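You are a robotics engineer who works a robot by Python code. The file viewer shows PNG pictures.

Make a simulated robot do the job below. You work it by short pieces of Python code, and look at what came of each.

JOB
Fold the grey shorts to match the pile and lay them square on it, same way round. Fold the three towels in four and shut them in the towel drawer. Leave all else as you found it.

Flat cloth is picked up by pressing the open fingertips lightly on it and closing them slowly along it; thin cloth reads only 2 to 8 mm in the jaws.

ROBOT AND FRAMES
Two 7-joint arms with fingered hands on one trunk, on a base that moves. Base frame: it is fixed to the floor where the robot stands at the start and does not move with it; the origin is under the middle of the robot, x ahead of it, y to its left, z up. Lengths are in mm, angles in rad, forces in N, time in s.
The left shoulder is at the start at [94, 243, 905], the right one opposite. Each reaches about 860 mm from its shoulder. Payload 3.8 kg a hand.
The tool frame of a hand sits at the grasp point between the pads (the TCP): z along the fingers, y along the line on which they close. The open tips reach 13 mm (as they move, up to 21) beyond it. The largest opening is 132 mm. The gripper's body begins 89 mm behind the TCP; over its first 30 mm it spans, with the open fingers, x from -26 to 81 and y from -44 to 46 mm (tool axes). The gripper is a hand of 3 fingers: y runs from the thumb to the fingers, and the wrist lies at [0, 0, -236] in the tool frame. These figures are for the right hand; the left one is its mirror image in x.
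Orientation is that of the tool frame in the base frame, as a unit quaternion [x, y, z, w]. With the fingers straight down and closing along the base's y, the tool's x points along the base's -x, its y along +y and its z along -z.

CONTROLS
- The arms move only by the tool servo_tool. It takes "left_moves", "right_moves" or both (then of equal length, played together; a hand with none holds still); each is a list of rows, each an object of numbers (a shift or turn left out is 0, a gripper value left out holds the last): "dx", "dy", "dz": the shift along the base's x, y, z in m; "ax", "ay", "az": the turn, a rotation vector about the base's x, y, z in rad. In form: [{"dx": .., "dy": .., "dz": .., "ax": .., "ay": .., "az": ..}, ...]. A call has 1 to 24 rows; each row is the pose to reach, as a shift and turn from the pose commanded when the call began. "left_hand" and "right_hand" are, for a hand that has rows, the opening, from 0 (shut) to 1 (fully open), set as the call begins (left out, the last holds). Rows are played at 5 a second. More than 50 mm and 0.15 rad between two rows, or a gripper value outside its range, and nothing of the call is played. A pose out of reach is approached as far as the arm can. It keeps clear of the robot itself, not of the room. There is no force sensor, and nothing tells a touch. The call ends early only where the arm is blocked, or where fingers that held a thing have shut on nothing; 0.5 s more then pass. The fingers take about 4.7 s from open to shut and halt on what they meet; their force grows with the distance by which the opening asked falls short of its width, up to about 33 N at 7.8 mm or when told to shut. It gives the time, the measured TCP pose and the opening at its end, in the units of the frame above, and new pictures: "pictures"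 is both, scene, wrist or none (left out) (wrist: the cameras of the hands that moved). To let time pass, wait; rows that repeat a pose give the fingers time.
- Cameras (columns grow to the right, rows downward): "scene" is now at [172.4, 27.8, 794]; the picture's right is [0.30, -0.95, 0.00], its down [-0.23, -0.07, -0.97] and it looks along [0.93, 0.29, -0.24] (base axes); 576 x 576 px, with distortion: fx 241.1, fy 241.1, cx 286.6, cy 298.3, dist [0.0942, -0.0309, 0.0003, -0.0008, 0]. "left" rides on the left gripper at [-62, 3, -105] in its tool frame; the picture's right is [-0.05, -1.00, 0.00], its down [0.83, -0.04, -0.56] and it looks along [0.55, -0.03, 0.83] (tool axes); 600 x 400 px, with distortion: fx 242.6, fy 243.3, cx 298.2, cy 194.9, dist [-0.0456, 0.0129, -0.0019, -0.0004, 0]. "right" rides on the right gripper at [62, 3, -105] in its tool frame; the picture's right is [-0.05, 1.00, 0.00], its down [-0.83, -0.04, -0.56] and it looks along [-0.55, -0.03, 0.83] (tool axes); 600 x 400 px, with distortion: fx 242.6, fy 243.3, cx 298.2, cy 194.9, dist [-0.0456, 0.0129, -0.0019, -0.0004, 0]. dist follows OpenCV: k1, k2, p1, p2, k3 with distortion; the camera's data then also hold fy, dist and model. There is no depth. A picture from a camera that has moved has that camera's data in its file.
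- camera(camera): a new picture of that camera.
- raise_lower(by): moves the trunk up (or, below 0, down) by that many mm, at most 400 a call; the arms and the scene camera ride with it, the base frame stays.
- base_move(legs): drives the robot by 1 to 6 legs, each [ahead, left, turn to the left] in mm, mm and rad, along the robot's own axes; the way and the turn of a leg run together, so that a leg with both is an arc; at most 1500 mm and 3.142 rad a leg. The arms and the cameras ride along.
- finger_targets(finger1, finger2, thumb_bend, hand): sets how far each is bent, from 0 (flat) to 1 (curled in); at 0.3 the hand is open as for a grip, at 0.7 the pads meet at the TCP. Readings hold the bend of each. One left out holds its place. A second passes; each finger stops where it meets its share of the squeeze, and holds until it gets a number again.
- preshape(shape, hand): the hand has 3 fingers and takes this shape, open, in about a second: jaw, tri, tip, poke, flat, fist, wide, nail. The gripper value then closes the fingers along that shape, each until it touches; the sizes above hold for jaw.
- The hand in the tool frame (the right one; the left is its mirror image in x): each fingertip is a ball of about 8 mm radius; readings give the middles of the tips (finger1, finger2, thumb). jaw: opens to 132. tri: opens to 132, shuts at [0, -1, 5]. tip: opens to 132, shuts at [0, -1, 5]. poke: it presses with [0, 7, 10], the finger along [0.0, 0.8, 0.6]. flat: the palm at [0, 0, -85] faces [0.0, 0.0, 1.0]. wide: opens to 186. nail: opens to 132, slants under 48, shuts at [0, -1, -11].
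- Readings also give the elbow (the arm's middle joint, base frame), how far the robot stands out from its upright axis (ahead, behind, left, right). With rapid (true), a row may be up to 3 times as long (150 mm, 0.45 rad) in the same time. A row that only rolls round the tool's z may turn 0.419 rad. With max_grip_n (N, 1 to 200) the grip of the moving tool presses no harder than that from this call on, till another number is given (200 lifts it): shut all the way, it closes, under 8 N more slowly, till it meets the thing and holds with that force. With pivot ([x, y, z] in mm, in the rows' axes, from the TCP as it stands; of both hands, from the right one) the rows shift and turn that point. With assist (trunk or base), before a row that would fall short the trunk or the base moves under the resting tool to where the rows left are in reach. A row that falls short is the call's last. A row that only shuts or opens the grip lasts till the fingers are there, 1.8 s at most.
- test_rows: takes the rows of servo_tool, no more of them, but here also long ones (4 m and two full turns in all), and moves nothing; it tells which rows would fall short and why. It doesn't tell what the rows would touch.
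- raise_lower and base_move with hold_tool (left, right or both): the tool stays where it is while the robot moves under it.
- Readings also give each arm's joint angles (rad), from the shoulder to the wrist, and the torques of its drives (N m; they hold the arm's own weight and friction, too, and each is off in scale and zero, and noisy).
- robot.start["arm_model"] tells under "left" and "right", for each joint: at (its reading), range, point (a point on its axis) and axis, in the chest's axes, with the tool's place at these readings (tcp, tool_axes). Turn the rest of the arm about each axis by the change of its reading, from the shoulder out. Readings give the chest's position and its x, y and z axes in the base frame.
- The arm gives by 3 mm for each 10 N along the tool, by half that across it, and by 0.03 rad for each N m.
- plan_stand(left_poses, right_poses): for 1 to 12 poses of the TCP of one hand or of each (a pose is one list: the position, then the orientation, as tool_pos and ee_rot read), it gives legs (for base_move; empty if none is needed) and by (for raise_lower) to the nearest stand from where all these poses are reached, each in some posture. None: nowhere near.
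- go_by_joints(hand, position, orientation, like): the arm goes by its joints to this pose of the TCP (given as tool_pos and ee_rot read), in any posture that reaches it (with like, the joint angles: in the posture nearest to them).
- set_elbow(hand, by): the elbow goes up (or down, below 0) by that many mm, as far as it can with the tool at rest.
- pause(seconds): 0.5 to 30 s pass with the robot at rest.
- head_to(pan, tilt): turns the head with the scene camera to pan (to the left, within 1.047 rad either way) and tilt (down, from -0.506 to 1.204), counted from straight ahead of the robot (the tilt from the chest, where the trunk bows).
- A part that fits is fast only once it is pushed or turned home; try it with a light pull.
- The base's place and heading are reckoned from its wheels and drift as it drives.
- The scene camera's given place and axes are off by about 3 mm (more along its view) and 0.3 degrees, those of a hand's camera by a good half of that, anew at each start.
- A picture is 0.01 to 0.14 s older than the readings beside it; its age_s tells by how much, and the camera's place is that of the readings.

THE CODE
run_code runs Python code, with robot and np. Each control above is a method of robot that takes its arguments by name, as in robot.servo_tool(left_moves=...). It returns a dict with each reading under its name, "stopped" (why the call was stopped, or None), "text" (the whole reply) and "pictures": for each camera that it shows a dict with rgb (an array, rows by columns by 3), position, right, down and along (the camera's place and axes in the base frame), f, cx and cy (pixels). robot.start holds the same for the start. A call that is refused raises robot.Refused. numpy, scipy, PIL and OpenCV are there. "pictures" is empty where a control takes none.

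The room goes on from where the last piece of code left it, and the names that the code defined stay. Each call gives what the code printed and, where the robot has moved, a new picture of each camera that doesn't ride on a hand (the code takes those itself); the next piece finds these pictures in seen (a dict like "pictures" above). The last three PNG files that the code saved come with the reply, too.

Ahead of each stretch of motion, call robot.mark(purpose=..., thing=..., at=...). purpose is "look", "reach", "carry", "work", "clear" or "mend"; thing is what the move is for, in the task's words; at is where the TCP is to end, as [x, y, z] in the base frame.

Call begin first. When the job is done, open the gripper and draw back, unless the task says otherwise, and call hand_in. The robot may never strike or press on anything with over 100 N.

Request:
begin()

```text
The code runs in /workdir/runs/start0.
t: 0.0
left_tool_pos: [449.9, 307.2, 901.7]
left_ee_rot: [-0.001, 1.0, -0.001, -0.002]
left_grip_width: 131.9
left_shape: jaw
left_bend: [0.3, 0.3, 0.3]
left_fingertips: [[-11.6, 74.7, 4.5], [12.2, 74.3, 5.1], [0.0, -75.1, 4.0]]
left_joint angles: [0.36, 2.281, 0.641, 1.805, 2.241, -1.639, 2.253]
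left_joint torques: [8.97, 10.42, 4.2, -4.66, -0.03, -0.02, -0.01]
left_elbow: [205.9, 475.9, 1100.0]
right_tool_pos: [356.8, -92.5, 893.4]
right_ee_rot: [-0.003, 1.0, -0.003, -0.003]
right_grip_width: 131.9
right_shape: jaw
right_bend: [0.3, 0.3, 0.3]
right_fingertips: [[11.9, 74.1, 4.7], [-11.9, 74.0, 4.6], [0.4, -75.0, 4.0]]
right_joint angles: [2.597, 1.148, -1.178, 2.173, 2.196, -1.71, 0.105]
right_joint torques: [9.91, 0.18, 4.76, -3.81, 0.15, 0.04, 0.06]
right_elbow: [365.9, -384.9, 1072.0]
trunk travel left (down, up): [-214.0, 268.0]
robot x, y, heading: [1.4, 0.6, 0.003]
stands out: [540.0, 300.0, 550.0, 450.0]
chest position: [71.5, 0.1, 920.9]
chest axes: [[0.7948, 0.0, -0.6068], [0.0, 1.0, 0.0], [0.6068, 0.0, 0.7948]]
head pan, tilt: [0.302, 0.244]
at 0 s; pictures: scene
```

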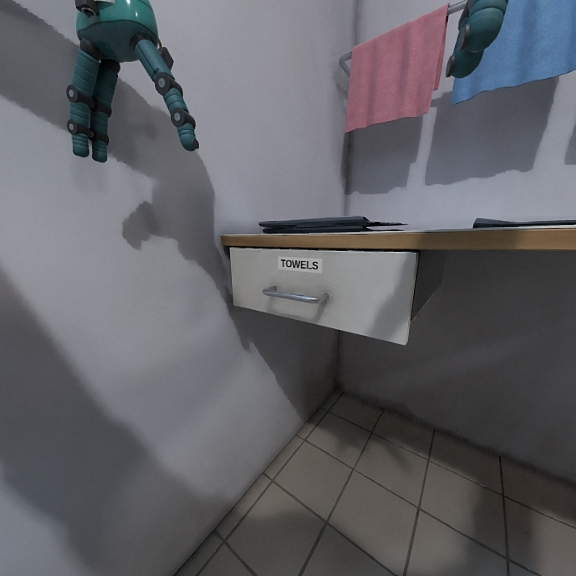

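```python
import numpy as np, json
from PIL import Image
for k,v in robot.start.items():
    if k not in ('pictures','text'): print(k,v)
for c in ['left','right','scene']:
    r=robot.camera(camera=c)
    p=r['pictures'][c]
    print({k:v for k,v in p.items() if k!='rgb'})
    Image.fromarray(p['rgb']).save(f'{c}.png')
print([m for m in dir(robot) if not m.startswith('_')])
```

```text
stopped None
t 0.0
left_tool_pos [449.9, 307.2, 901.7]
left_ee_rot [-0.001, 1.0, -0.001, -0.002]
left_grip_width 131.9
left_shape jaw
left_bend [0.3, 0.3, 0.3]
left_fingertips [[-11.6, 74.7, 4.5], [12.2, 74.3, 5.1], [0.0, -75.1, 4.0]]
left_joint angles [0.36, 2.281, 0.641, 1.805, 2.241, -1.639, 2.253]
left_joint torques [8.97, 10.42, 4.2, -4.66, -0.03, -0.02, -0.01]
left_elbow [205.9, 475.9, 1100.0]
right_tool_pos [356.8, -92.5, 893.4]
right_ee_rot [-0.003, 1.0, -0.003, -0.003]
right_grip_width 131.9
right_shape jaw
right_bend [0.3, 0.3, 0.3]
right_fingertips [[11.9, 74.1, 4.7], [-11.9, 74.0, 4.6], [0.4, -75.0, 4.0]]
right_joint angles [2.597, 1.148, -1.178, 2.173, 2.196, -1.71, 0.105]
right_joint torques [9.91, 0.18, 4.76, -3.81, 0.15, 0.04, 0.06]
right_elbow [365.9, -384.9, 1072.0]
trunk travel left (down, up) [-214.0, 268.0]
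robot x, y, heading [1.4, 0.6, 0.003]
stands out [540.0, 300.0, 550.0, 450.0]
chest position [71.5, 0.1, 920.9]
chest axes [[0.7948, 0.0, -0.6068], [0.0, 1.0, 0.0], [0.6068, 0.0, 0.7948]]
head pan, tilt [0.302, 0.244]
arm_model {'left': {'at': [0.35884, 2.28149, 0.64019, 1.80537, 2.24048, -1.63904, 2.25339], 'range': [[-1.15192, 2.96706], [-0.40143, 2.56563], [-2.56563, 2.56563], [0.03491, 2.51327], [-2.86234, 2.86234], [-2.00713, 2.00713], [-3.00197, 3.00197]], 'point': [[20.0, 173.9, 0.0], [27.2, 242.5, 1.2], [13.6, 316.6, 62.0], [-1.5, 475.6, 224.1], [53.2, 434.7, 296.7], [169.7, 307.6, 402.7], [202.9, 307.5, 358.9]], 'axis': [[0.0, -0.9553, -0.2955], [0.9363, -0.1038, 0.3354], [0.1402, -0.7655, -0.628], [0.8175, 0.4473, -0.3628], [-0.5759, 0.6278, -0.5236], [-0.5024, -0.7771, -0.3791], [-0.6041, 0.0018, 0.7969]], 'slides': [False, False, False, False, False, False, False], 'tcp': [312.5, 307.2, 214.4], 'tool_axes': [[-0.7969, -0.0019, -0.6041], [-0.0004, 1.0, -0.0026], [0.6041, -0.0018, -0.7969]]}, 'right': {'at': [2.59757, 1.1479, -1.1788, 2.17241, 2.19615, -1.71095, 0.10507], 'range': [[-1.15192, 2.96706], [-0.40143, 2.56563], [-2.56563, 2.56563], [0.03491, 2.51327], [-2.86234, 2.86234], [-2.00713, 2.00713], [-3.00197, 3.00197]], 'point': [[20.0, -173.9, 0.0], [30.6, -231.7, 36.2], [63.7, -284.8, 109.9], [141.9, -384.6, 298.9], [134.8, -290.5, 331.2], [100.9, -91.1, 339.7], [134.1, -91.4, 295.9]], 'axis': [[0.0, -0.9553, 0.2955], [0.8556, -0.153, -0.4945], [0.3425, -0.5491, 0.7624], [-0.939, -0.1725, 0.2976], [-0.1676, 0.985, 0.0422], [0.7932, 0.1093, 0.599], [0.6031, -0.005, -0.7977]], 'slides': [False, False, False, False, False, False, False], 'tcp': [243.5, -92.3, 151.2], 'tool_axes': [[-0.7977, -0.0045, -0.6031], [-0.0006, 1.0, -0.0067], [0.6031, -0.005, -0.7977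]]}}
{'position': array([ 513.4,  310.4, 1006. ]), 'right': array([ 5.360e-02, -9.986e-01, -1.000e-04]), 'down': array([-0.8278, -0.0445,  0.5592]), 'along': array([-0.5584, -0.03  , -0.8291]), 'f': 242.6, 'cx': 298.2, 'cy': 194.9, 'fy': 243.3, 'dist': array([-0.0456,  0.0129, -0.0019, -0.0004,  0.    ]), 'model': 'radial', 'age_s': 0.045}
{'position': array([295.8, -89.8, 998.6]), 'right': array([ 0.0477,  0.9989, -0.0037]), 'down': array([ 0.8342, -0.0378,  0.5503]), 'along': array([ 0.5494, -0.0294, -0.835 ]), 'f': 242.6, 'cx': 298.2, 'cy': 194.9, 'fy': 243.3, 'dist': array([-0.0456,  0.0129, -0.0019, -0.0004,  0.    ]), 'model': 'radial', 'age_s': 0.043}
{'position': array([172.4,  27.8, 794. ]), 'right': array([ 0.2979, -0.9546,  0.    ]), 'down': array([-0.2307, -0.072 , -0.9704]), 'along': array([ 0.9263,  0.2891, -0.2416]), 'f': 241.1, 'cx': 286.6, 'cy': 298.3, 'fy': 241.1, 'dist': array([ 0.0942, -0.0309,  0.0003, -0.0008,  0.    ]), 'model': 'radial', 'age_s': 0.04}
['Refused', 'start']
at 0 s; pictures: left.png, right.png, scene.png
```

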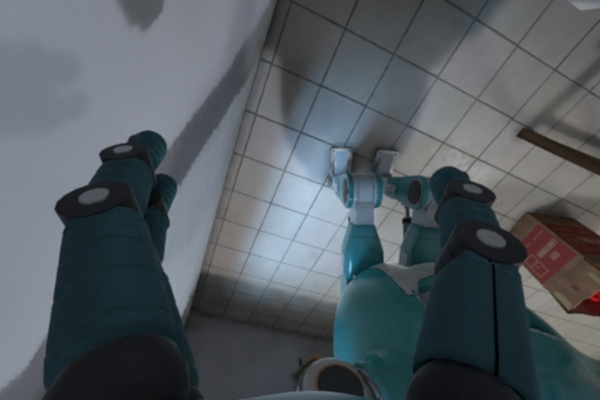

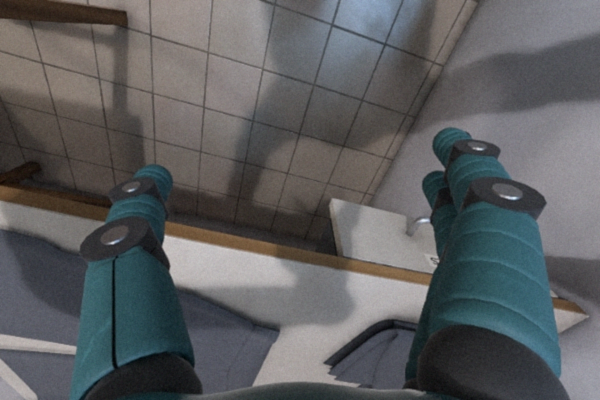

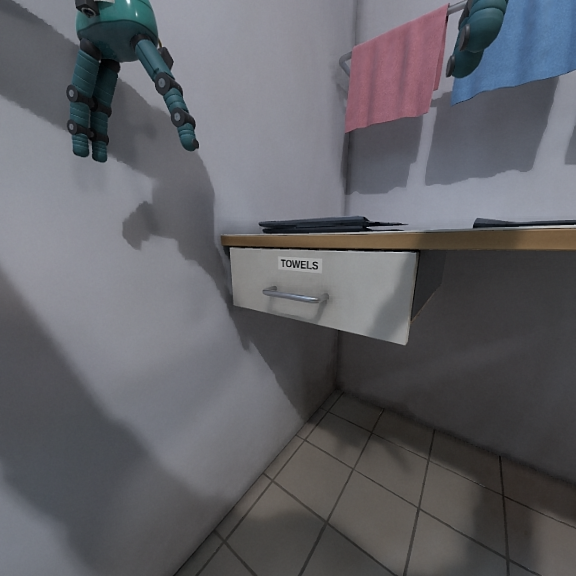

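```python
def show(r,keys=None):
    print('\n'.join(l for l in r['text'].split('\n') if not any(s in l for s in ['fingertips','torques','stands','shape','bend'])))
robot.mark(purpose="look",thing="table with shorts, pile and towels",at=[357,-92,1160])
r=robot.raise_lower(by=265)
show(r)
r=robot.head_to(pan=-0.25,tilt=0.45)
show(r)
p=r['pictures']['scene']; print({k:v for k,v in p.items() if k!='rgb'})
```

```text
t: 3.8
left_tool_pos: [451.4, 307.6, 1165.0]
left_ee_rot: [-0.002, 1.0, 0.002, -0.004]
left_grip_width: 131.9
left_joint angles: [-0.667, 2.564, 0.951, 1.401, 2.295, -1.552, 2.018]
left_elbow: [172.9, 414.9, 1390.0]
right_tool_pos: [358.2, -92.5, 1156.5]
right_ee_rot: [-0.003, 1.0, -0.003, -0.003]
right_grip_width: 131.9
right_joint angles: [1.798, 0.897, -0.927, 1.895, 1.96, -1.902, -0.08]
right_elbow: [309.9, -365.8, 1288.0]
trunk travel left (down, up): [-479.0, 3.0]
robot x, y, heading: [1.6, 0.6, 0.003]
chest position: [-14.8, 0.1, 1181.7]
chest axes: [[0.991, 0.0, -0.1337], [0.0, 1.0, -0.0001], [0.1337, 0.0001, 0.991]]
head pan, tilt: [0.302, 0.244]
t: 5.1
left_tool_pos: [450.0, 307.5, 1165.7]
left_ee_rot: [-0.002, 1.0, 0.001, -0.002]
left_grip_width: 131.9
left_joint angles: [-0.661, 2.562, 0.949, 1.405, 2.295, -1.548, 2.021]
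left_elbow: [172.2, 415.0, 1390.1]
right_tool_pos: [357.0, -92.7, 1157.7]
right_ee_rot: [-0.002, 1.0, -0.003, -0.003]
right_grip_width: 131.9
right_joint angles: [1.798, 0.901, -0.925, 1.899, 1.962, -1.901, -0.079]
right_elbow: [308.9, -367.0, 1288.0]
trunk travel left (down, up): [-479.0, 3.0]
robot x, y, heading: [1.4, 0.6, 0.003]
chest position: [-15.8, 0.0, 1181.7]
chest axes: [[0.9911, 0.0, -0.1329], [0.0, 1.0, 0.0], [0.1329, 0.0, 0.9911]]
head pan, tilt: [-0.25, 0.449]
{'position': array([ 197.3,  -22.7, 1072.1]), 'right': array([-0.2467, -0.9691,  0.    ]), 'down': array([-0.4204,  0.107 , -0.901 ]), 'along': array([ 0.8732, -0.2223, -0.4338]), 'f': 241.1, 'cx': 286.6, 'cy': 298.3, 'fy': 241.1, 'dist': array([ 0.0942, -0.0309,  0.0003, -0.0008,  0.    ]), 'model': 'radial', 'age_s': 0.021}
at 5 s; pictures: scene
```

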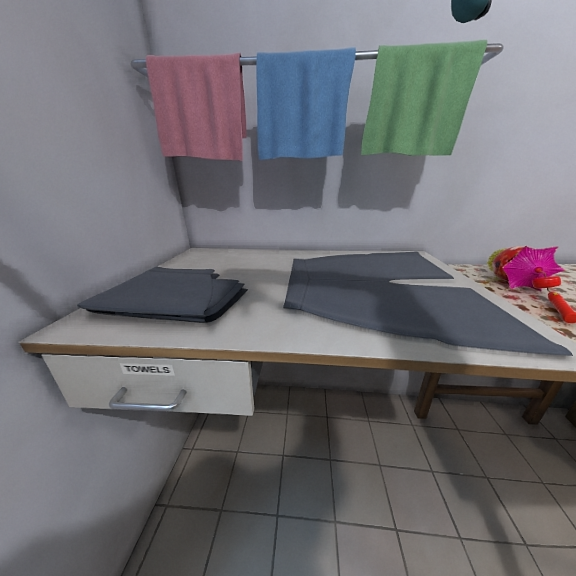

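```python
import cv2
from scipy.spatial.transform import Rotation as Rot
PICS={}
def cam(c,name=None,scale=1):
    p=robot.camera(camera=c)['pictures'][c]
    if name: PICS[name]=p
    return p
def save(p,fn,scale=1,crop=None,gamma=1.0):
    im=p['rgb'] if isinstance(p,dict) else p
    if crop: im=im[crop[1]:crop[3],crop[0]:crop[2]]
    if gamma!=1: im=(255*(im/255.)**gamma).astype(np.uint8)
    if scale!=1: im=cv2.resize(im,None,fx=scale,fy=scale,interpolation=cv2.INTER_CUBIC)
    Image.fromarray(im).save(fn)
def KK(p): return np.array([[p['f'],0,p['cx']],[0,p.get('fy',p['f']),p['cy']],[0,0,1.]])
def RR(p):
    R=np.array([p['right'],p['down'],p['along']],float).T
    u,s,vt=np.linalg.svd(R); return u@vt
def ray(p,u,v):
    q=cv2.undistortPointsIter(np.array([[[u,v]]],float),KK(p),np.array(p['dist'],float),None,None,(3,100,1e-9))[0,0]
    d=RR(p)@np.array([q[0],q[1],1.]); return d/np.linalg.norm(d)
def onz(p,u,v,z):
    d=ray(p,u,v); o=np.array(p['position'],float); return o+d*(z-o[2])/d[2]
def proj(p,P):
    P=np.atleast_2d(np.array(P,float)); Q=(P-p['position'])@RR(p)
    return cv2.projectPoints(Q,np.zeros(3),np.zeros(3),KK(p),np.array(p['dist'],float))[0][:,0]
def tri(*obs):
    A=np.zeros((3,3));b=np.zeros(3)
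    for p,u,v in obs:
        d=ray(p,u,v);M=np.eye(3)-np.outer(d,d);A+=M;b+=M@p['position']
    X=np.linalg.solve(A,b)
    return X,[np.round(proj(p,X)[0]-[u,v],1) for p,u,v in obs]
np.set_printoptions(precision=3,suppress=True)
PICS['s0']=robot.start['pictures']['scene']
s1=cam('scene','s1'); r1=cam('right','r1'); l1=cam('left','l1')
save(s1,'a.png',2); save(r1,'b.png',2); save(PICS['s0'],'c.png',2)
```

```text
at 5 s; pictures: a.png, b.png, c.png
```

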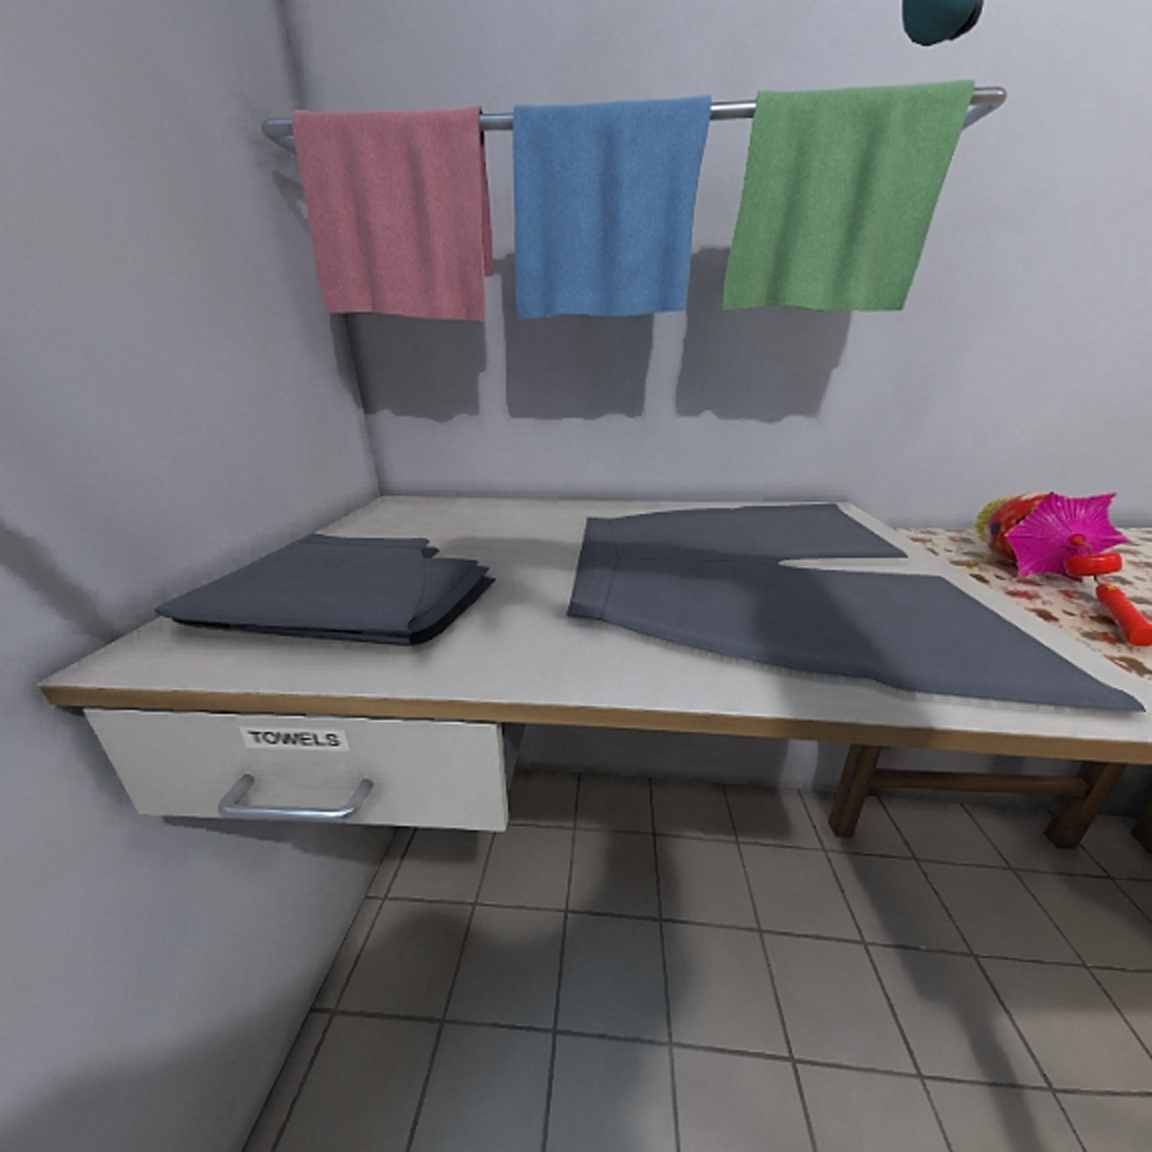

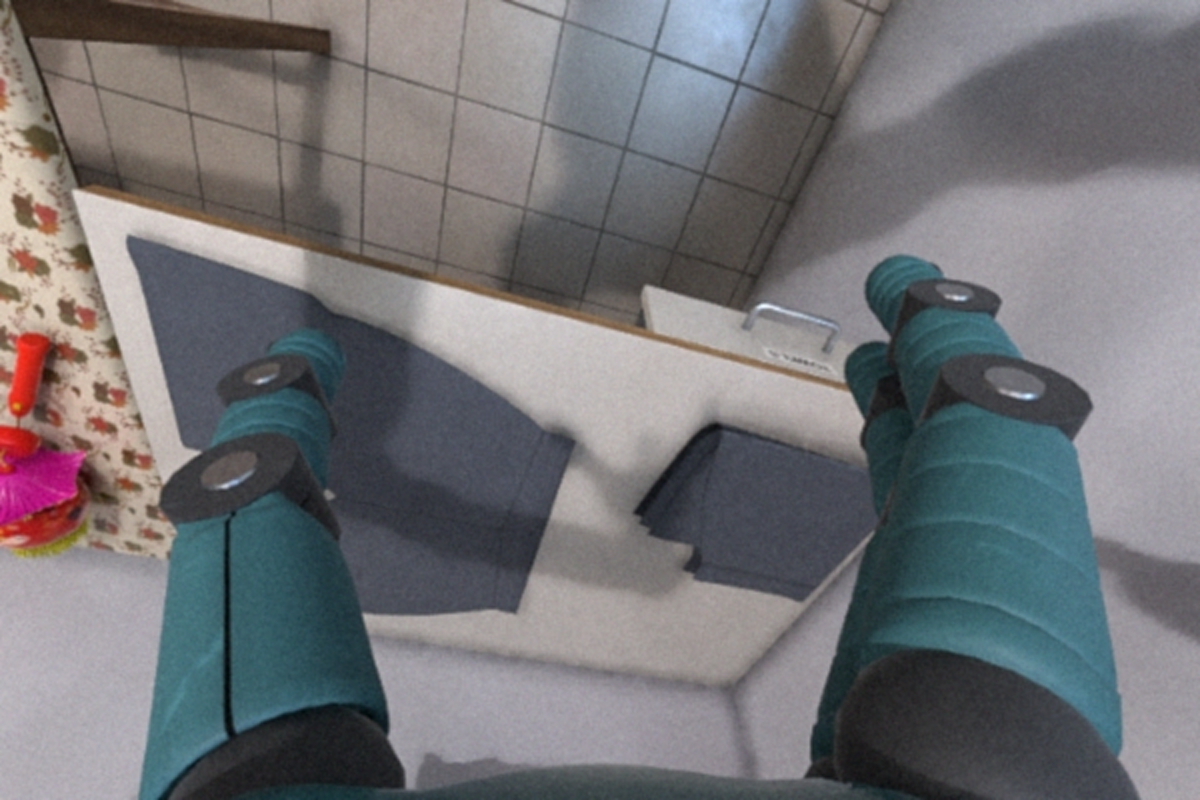

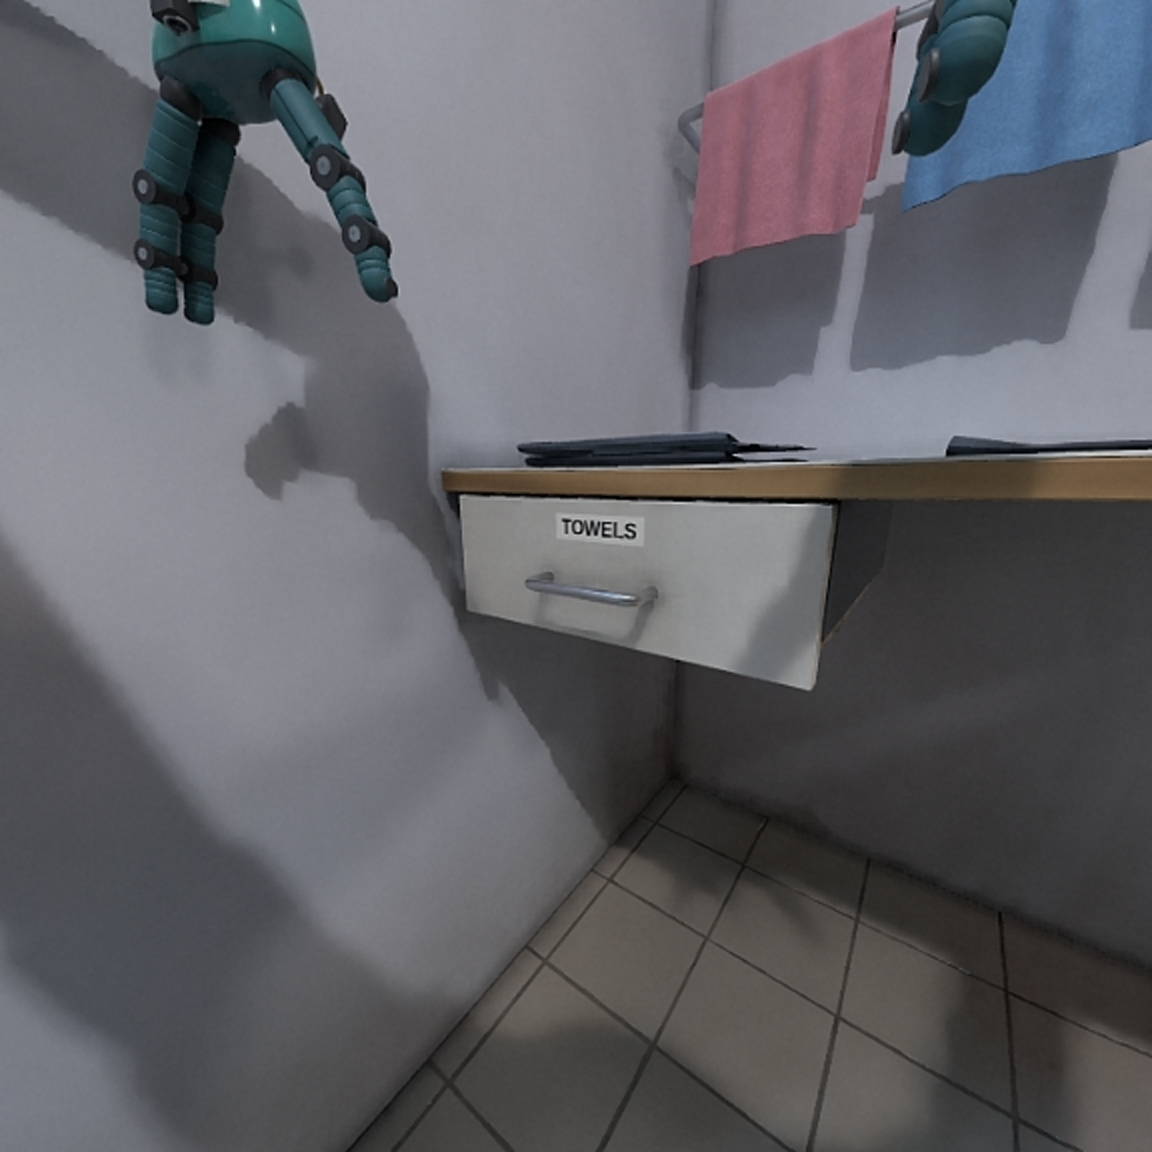

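```python
s0=PICS['s0']
def o2(p,U,V,s=2,c=(0,0)): return (p,(U+.5)/s-.5+c[0],(V+.5)/s-.5+c[1])
F={
'table FL':[o2(s0,442,469),o2(s1,38,686)],
'drawer TR':[o2(s0,836,504),o2(s1,502,724)],
'drawer BR':[o2(s0,814,690),o2(s1,506,831),o2(r1,645,286)],
'drawer BL':[o2(s0,467,610),o2(s1,138,813)],
'drawer TL':[o2(s0,460,494),o2(s1,84,708)],
'handle L base':[o2(s0,549,578),o2(s1,247,779),o2(r1,828,350)],
'handle R base':[o2(s0,651,594),o2(s1,367,785),o2(r1,747,326)],
'pink BL':[o2(s0,690,265),o2(s1,328,312)],
'pink BR':[o2(s0,857,226),o2(s1,484,321)],
'pink TL':[o2(s0,706,95),o2(s1,294,111)],
'pink TR':[o2(s0,896,7),o2(s1,481,107)],
'pink back BR':[o2(s0,876,178),o2(s1,493,274)],
'blue BL':[o2(s0,902,211),o2(s1,519,320)],
'waist near':[o2(s0,947,452),o2(s1,567,614),o2(r1,576,443)],
'waist far':[o2(s1,587,518),o2(r1,516,612)],
'hem near':[o2(s1,1146,710),o2(r1,128,236)],
'table BL':[o2(s1,381,496),o2(r1,730,686)],
}
for k,v in F.items(): print(k,*tri(*v))
```

```text
table FL [683.336 346.484 801.283] [array([-0., -0.]), array([ 0.1, -0. ])]
drawer TR [554.945 -43.567 773.679] [array([1.8, 0.3]), array([-1.2, -0.1])]
drawer BR [543.084 -40.466 643.43 ] [array([ 0.1, -1.6]), array([-0.3,  2.9]), array([-0.4,  1.2])]
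drawer BL [685.703 326.386 633.349] [array([0., 0.]), array([-0.1,  0. ])]
drawer TL [680.544 322.749 773.638] [array([0.4, 0.1]), array([-0.6,  0.1])]
handle L base [622.663 196.651 698.084] [array([-1. , -1.8]), array([-1.7,  3.5]), array([-2. ,  1.6])]
handle R base [582.315  85.556 698.228] [array([-0.1, -1.8]), array([-1.3,  3.7]), array([-1.1,  1.6])]
pink BL [1135.123  122.914 1130.836] [array([0.3, 0. ]), array([-0.4, -0.1])]
pink BR [1061.158 -104.548 1122.684] [array([-0.7, -0. ]), array([0.6, 0.1])]
pink TL [1142.469  114.942 1352.993] [array([0.5, 0.1]), array([-0.7, -0.3])]
pink TR [1055.056 -118.745 1351.189] [array([ 0.6, -0. ]), array([-0.6, -0.2])]
pink back BR [1082.704 -124.132 1183.567] [array([-0.2,  0. ]), array([0.1, 0. ])]
blue BL [1041.866 -153.438 1124.374] [array([-0.1,  0. ]), array([0.1, 0. ])]
waist near [ 670.76  -135.317  811.617] [array([ 0.2, -1.4]), array([-0. ,  1.9]), array([-0.2,  1.1])]
waist far [ 988.984 -249.739  829.339] [array([0.4, 0.1]), array([0.4, 0.1])]
hem near [ 397.791 -531.953  821.257] [array([1.7, 0.2]), array([1.1, 0.7])]
table BL [1263.673  113.831  821.401] [array([0.2, 0.1]), array([0.2, 0.1])]
at 5 s; pictures: none, as the robot has not moved
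```

```python
robot.mark(purpose="look",thing="grey shorts and right end of the table",at=[357,-92,1158])
r=robot.head_to(pan=-0.85,tilt=0.55)
s2=cam('scene','s2'); save(s2,'a.png',2); save(l1,'b.png',2)
print({k:v for k,v in s2.items() if k!='rgb'})
```

```text
{'position': array([ 170.8,  -64.4, 1063. ]), 'right': array([-0.717, -0.697,  0.   ]), 'down': array([-0.363,  0.374, -0.853]), 'along': array([ 0.595, -0.612, -0.521]), 'f': 241.1, 'cx': 286.6, 'cy': 298.3, 'fy': 241.1, 'dist': array([ 0.094, -0.031,  0.   , -0.001,  0.   ]), 'model': 'radial', 'age_s': 0.029}
at 6 s; pictures: scene, a.png, b.png
```

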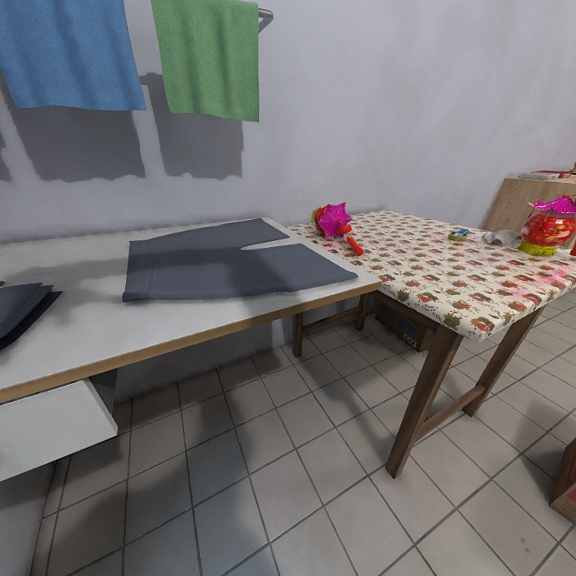

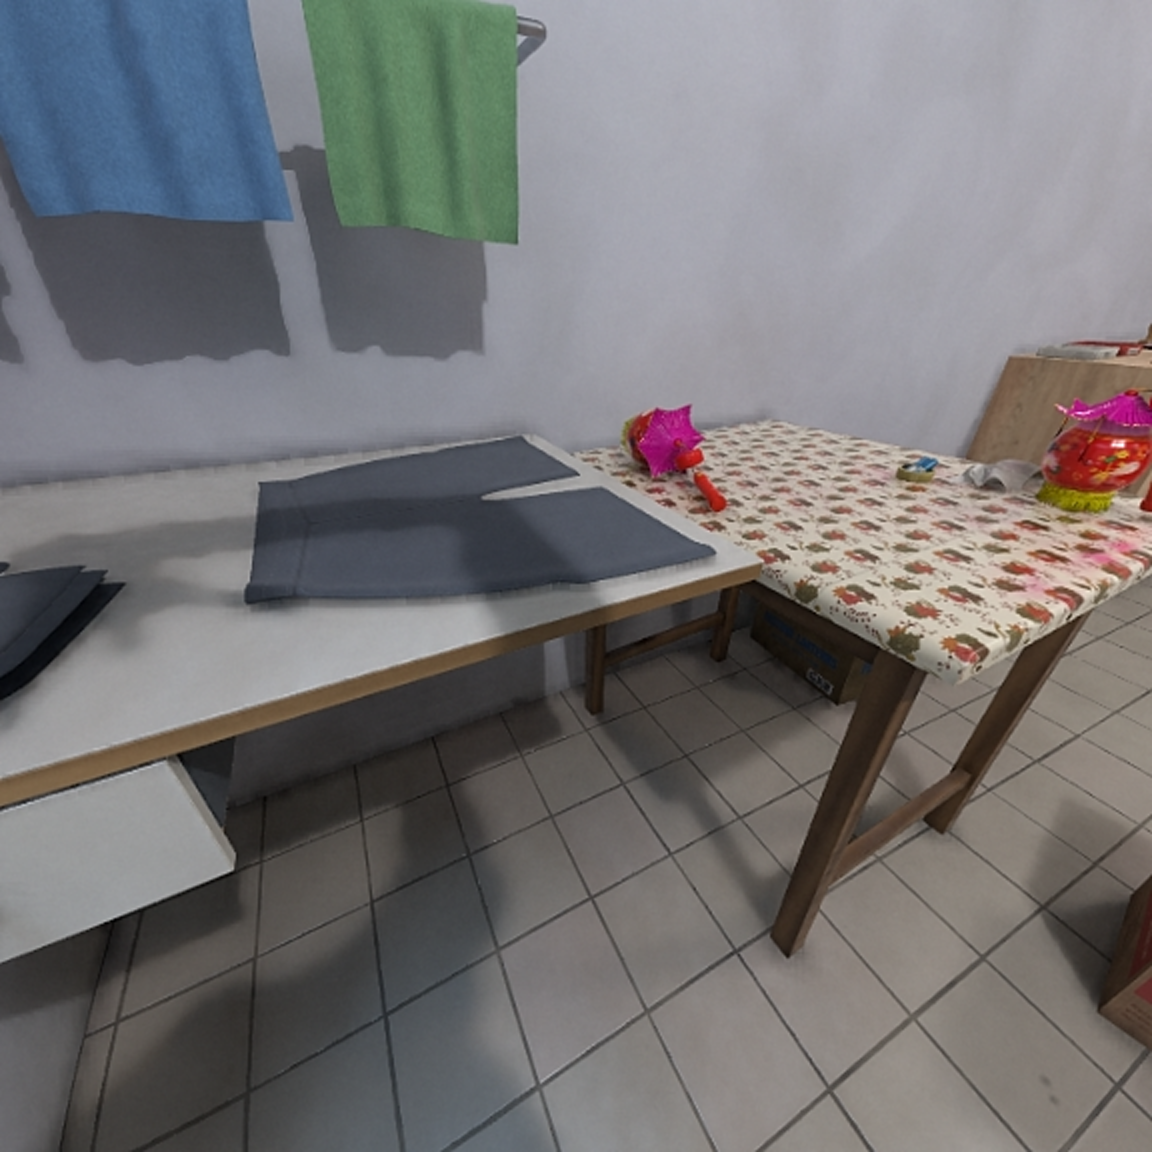

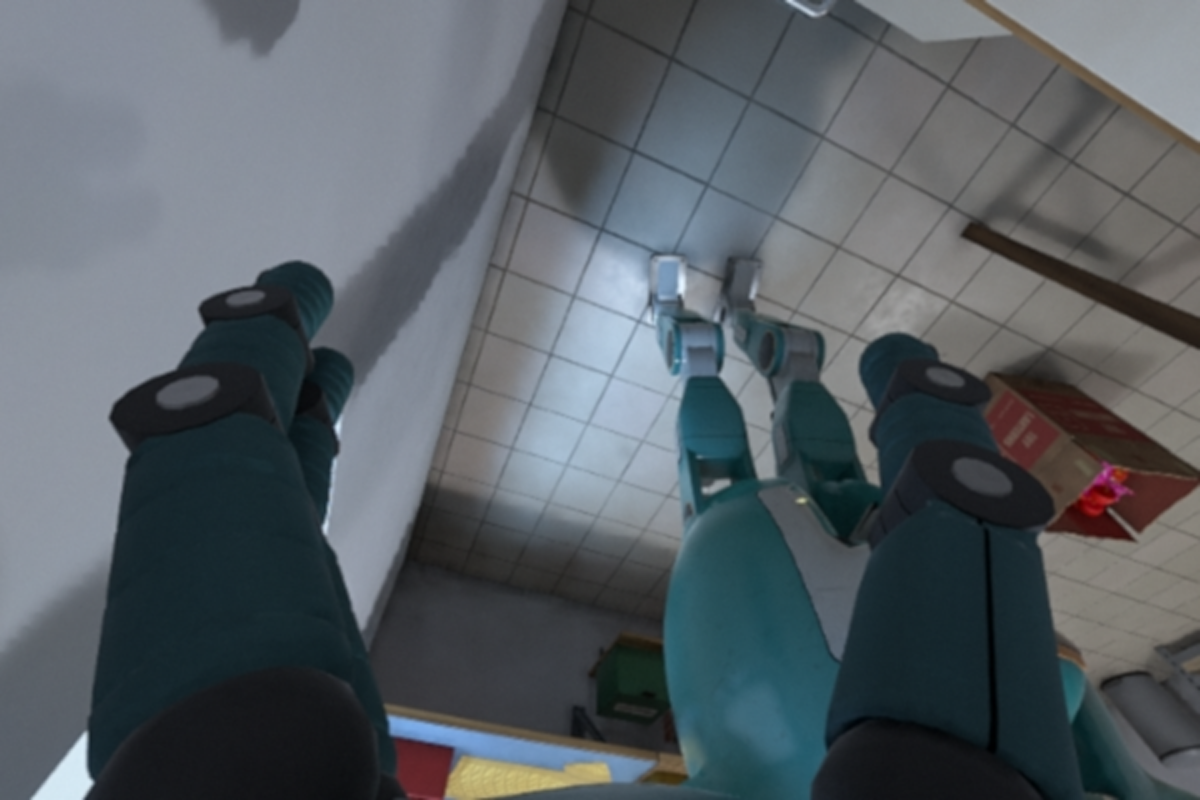

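```python
F={
'table FR':[o2(s2,764,566),o2(r1,74,190)],
'table BR':[o2(s2,531,434),o2(s1,843,502)],
'waist near':[o2(s2,245,601),o2(s1,567,614),o2(r1,576,443)],
'waist far':[o2(s1,587,518),o2(r1,516,612),o2(s2,259,482)],
'hem near':[o2(s1,1146,710),o2(r1,128,236),o2(s2,717,555)],
'hem near in':[o2(s1,942,577),o2(r1,184,447),o2(s2,606,488)],
}
for k,v in F.items(): print(k,*tri(*v))
for z in (795,805,815):
    a=onz(*o2(s1,38,686),z); b=onz(*o2(s1,1152,742),z); c=onz(*o2(s2,764,566),z); d=onz(*o2(r1,74,190),z); e=onz(*o2(r1,850,392),z)
    print(z,a,b,c,d,e,np.arctan2(*(a-c)[[0,1]]),np.arctan2(*(e-d)[[0,1]]), onz(*o2(s1,381,496),z),onz(*o2(r1,730,686),z),onz(*o2(s2,531,434),z))
print('leg',onz(*o2(s2,790,957),0),onz(*o2(s2,772,935),0),'other table corner',onz(*o2(s2,965,665),740))
```

```text
table FR [ 359.563 -577.002  801.262] [array([ 1.4, -0.4]), array([2.2, 1.1])]
table BR [1093.122 -864.158  785.731] [array([ 0. , -0.3]), array([-0.1,  0.3])]
waist near [ 659.717 -133.309  821.3  ] [array([-0.3, -0.4]), array([0.3, 0.4]), array([0.1, 0.1])]
waist far [ 991.597 -251.177  827.78 ] [array([0.6, 0.3]), array([0.2, 0.2]), array([-0.7, -0.1])]
hem near [ 398.865 -533.7    818.547] [array([0.8, 1. ]), array([1.7, 0.9]), array([ 0.7, -0.9])]
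hem near in [ 651.719 -625.761  814.337] [array([0.2, 1. ]), array([-1.6, -0.3]), array([-1.3, -0.4])]
795 [694.597 355.145 795.   ] [ 390.256 -539.344  795.   ] [ 365.397 -585.176  795.   ] [ 358.349 -586.506  795.   ] [620.226 189.251 795.   ] 0.3367584009505684 0.32556448399264276 [1377.2    129.183  795.   ] [1320.953  125.112  795.   ] [1057.503 -833.108  795.   ]
805 [676.651 341.51  805.   ] [ 383.293 -520.699  805.   ] [ 358.135 -565.744  805.   ] [ 357.014 -575.894  805.   ] [613.295 183.283 805.   ] 0.33763333627782166 0.3255644839926427 [1334.619  123.701  805.   ] [1299.046  120.515  805.   ] [1024.417 -804.425  805.   ]
815 [658.704 327.874 815.   ] [ 376.329 -502.054  815.   ] [ 350.874 -546.312  815.   ] [ 355.679 -565.283  815.   ] [606.363 177.315 815.   ] 0.3385738638829415 0.32556448399264276 [1292.039  118.22   815.   ] [1277.138  115.917  815.   ] [ 991.331 -775.741  815.   ]
leg [ 199.273 -671.888    0.   ] [ 238.148 -682.847    0.   ] other table corner [ 165.463 -624.578  740.   ]
at 6 s; pictures: none, as the robot has not moved
```

```python
TH=-0.333; O=np.array([665.,333.,0])
def RT(): return Rot.from_euler('z',TH).as_matrix()
def T2B(p): return np.array(p,float)@RT().T+O
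def B2T(p): return (np.array(p,float)-O)@RT()
def top(p,z,xr=(-100,750),yr=(-1050,100),s=1.0,grid=100,gamma=1.0,lab=True):
    # picture up = +X', picture left = +Y'
    xs=np.arange(xr[1],xr[0],-1/s); ys=np.arange(yr[1],yr[0],-1/s)
    Y,X=np.meshgrid(ys,xs)
    P=T2B(np.stack([X.ravel(),Y.ravel(),np.full(X.size,z)],1))
    Q=(P-p['position'])@RR(p)
    x=Q[:,0]/Q[:,2];y=Q[:,1]/Q[:,2];r2=x*x+y*y;k1,k2,p1,p2,k3=p['dist']
    f=1+k1*r2+k2*r2*r2
    u=p['f']*(x*f+2*p1*x*y+p2*(r2+2*x*x))+p['cx'];v=p['fy']*(y*f+p1*(r2+2*y*y)+2*p2*x*y)+p['cy']
    bad=(Q[:,2]<=1)|(r2>3.2);u[bad]=-10
    im=cv2.remap(p['rgb'],u.reshape(X.shape).astype(np.float32),v.reshape(X.shape).astype(np.float32),cv2.INTER_CUBIC)
    if gamma!=1: im=(255*(im/255.)**gamma).astype(np.uint8)
    im=np.ascontiguousarray(im)
    if grid:
        ov=im.copy()
        for gx in np.arange(np.ceil(xr[0]/grid)*grid,xr[1],grid):
            r=int(round((xr[1]-gx)*s));cv2.line(ov,(0,r),(im.shape[1],r),(255,255,0),1)
        for gy in np.arange(np.ceil(yr[0]/grid)*grid,yr[1],grid):
            c=int(round((yr[1]-gy)*s));cv2.line(ov,(c,0),(c,im.shape[0]),(255,255,0),1)
        im=cv2.addWeighted(ov,.3,im,.7,0)
        for gx in np.arange(np.ceil(xr[0]/grid)*grid,xr[1],grid):
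            r=int(round((xr[1]-gx)*s));cv2.putText(im,str(int(gx)),(2,r-2),0,.4,(255,255,0),1)
        for gy in np.arange(np.ceil(yr[0]/grid)*grid,yr[1],grid):
            c=int(round((yr[1]-gy)*s));cv2.putText(im,str(int(gy)),(c+2,12),0,.4,(255,255,0),1)
    return im
save(top(s1,818,gamma=.7),'a.png');save(top(r1,818,gamma=.7),'b.png');save(top(s2,818,gamma=.7),'c.png')
print('robot',B2T([0,0,0]),'leg',B2T([199,-672,0]),B2T([165,-624,0]))
for P in [[1135,123,1130],[1061,-104,1123],[1142,115,1353],[1055,-119,1351],[1083,-124,1184],[1042,-153,1124],[622,196,698],[582,85,698],[555,-43,773],[686,326,633]]: print(B2T(P))
```

```text
robot [-519.618 -532.082    0.   ] leg [ -111.887 -1102.117     0.   ] [ -159.709 -1067.868     0.   ]
[ 512.826  -44.83  1130.   ]
[ 517.093 -283.549 1123.   ]
[ 522.056  -50.103 1353.   ]
[ 516.325 -299.687 1351.   ]
[ 544.422 -295.259 1184.   ]
[ 515.153 -336.068 1124.   ]
[   4.145 -143.53   698.   ]
[   2.626 -261.507  698.   ]
[  18.95  -391.302  773.   ]
[ 22.135   0.249 633.   ]
at 6 s; pictures: a.png, b.png, c.png
```

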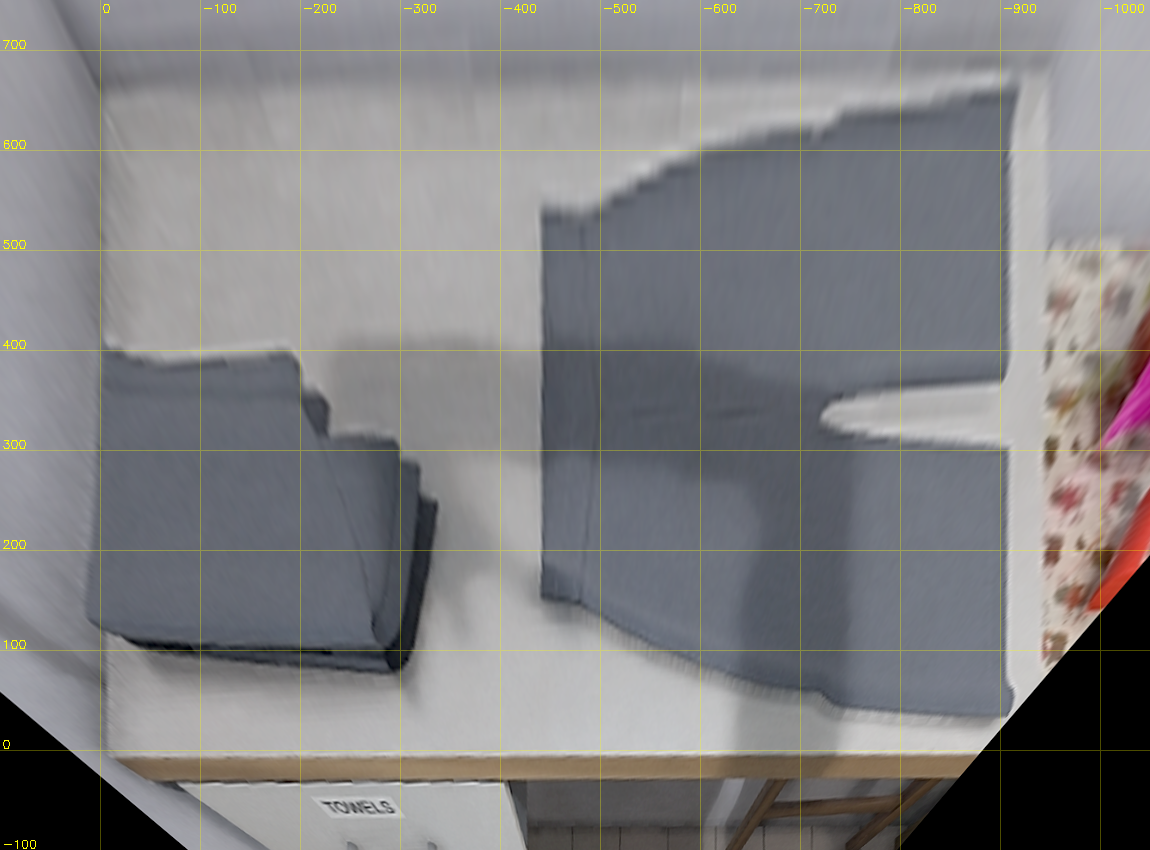

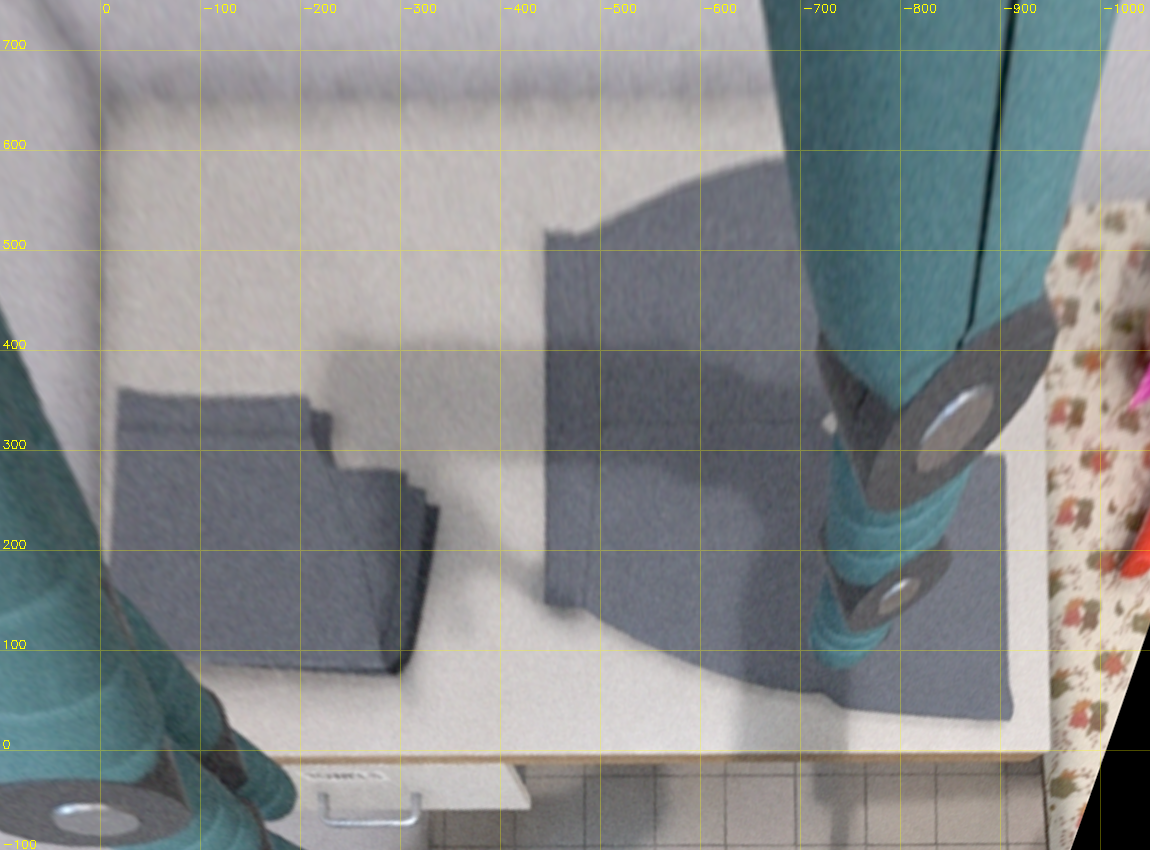

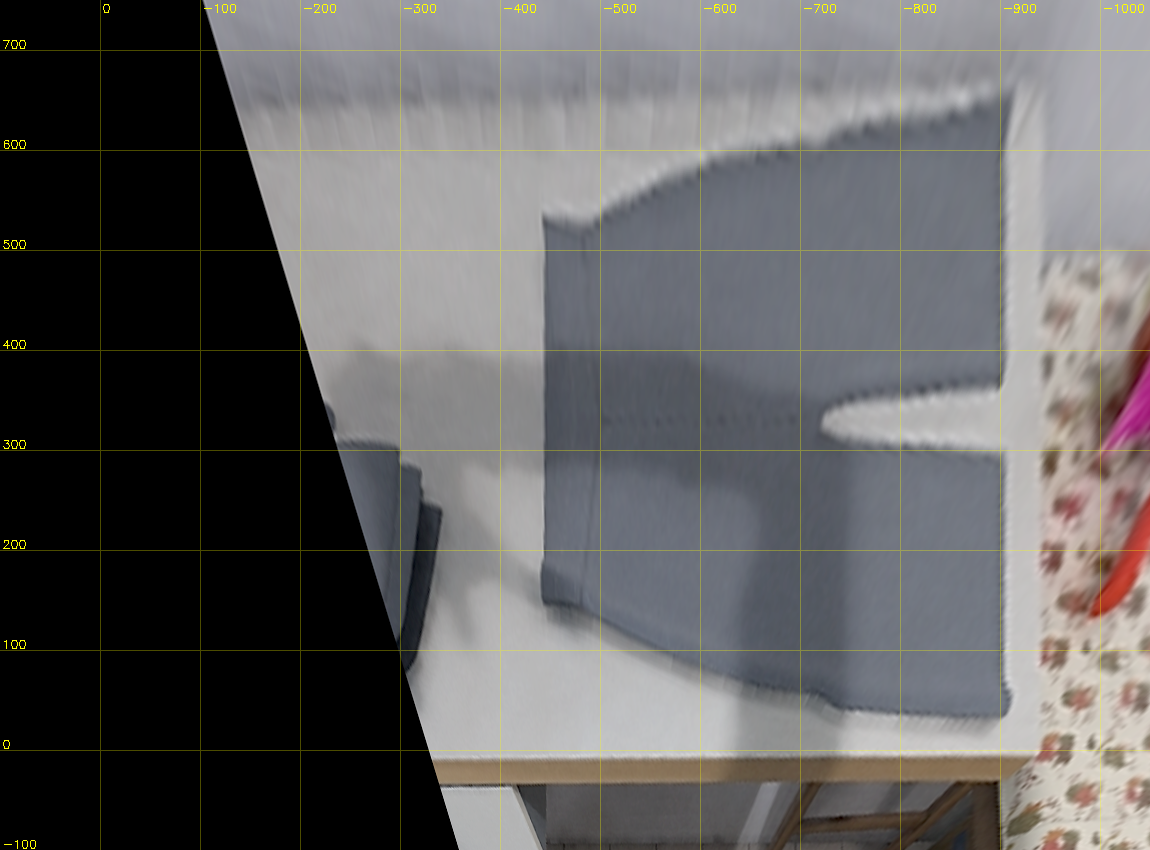

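```python
save(l1,'a.png',5,crop=(290,100,500,400),gamma=.7)
save(s0,'b.png',7,crop=(245,200,420,250),gamma=.55)
save(s1,'c.png',6,crop=(70,255,260,335),gamma=.55)
st=robot.camera(camera='left'); print(st['text'])
```

```text
taken
at 6 s; pictures: a.png, b.png, c.png
```

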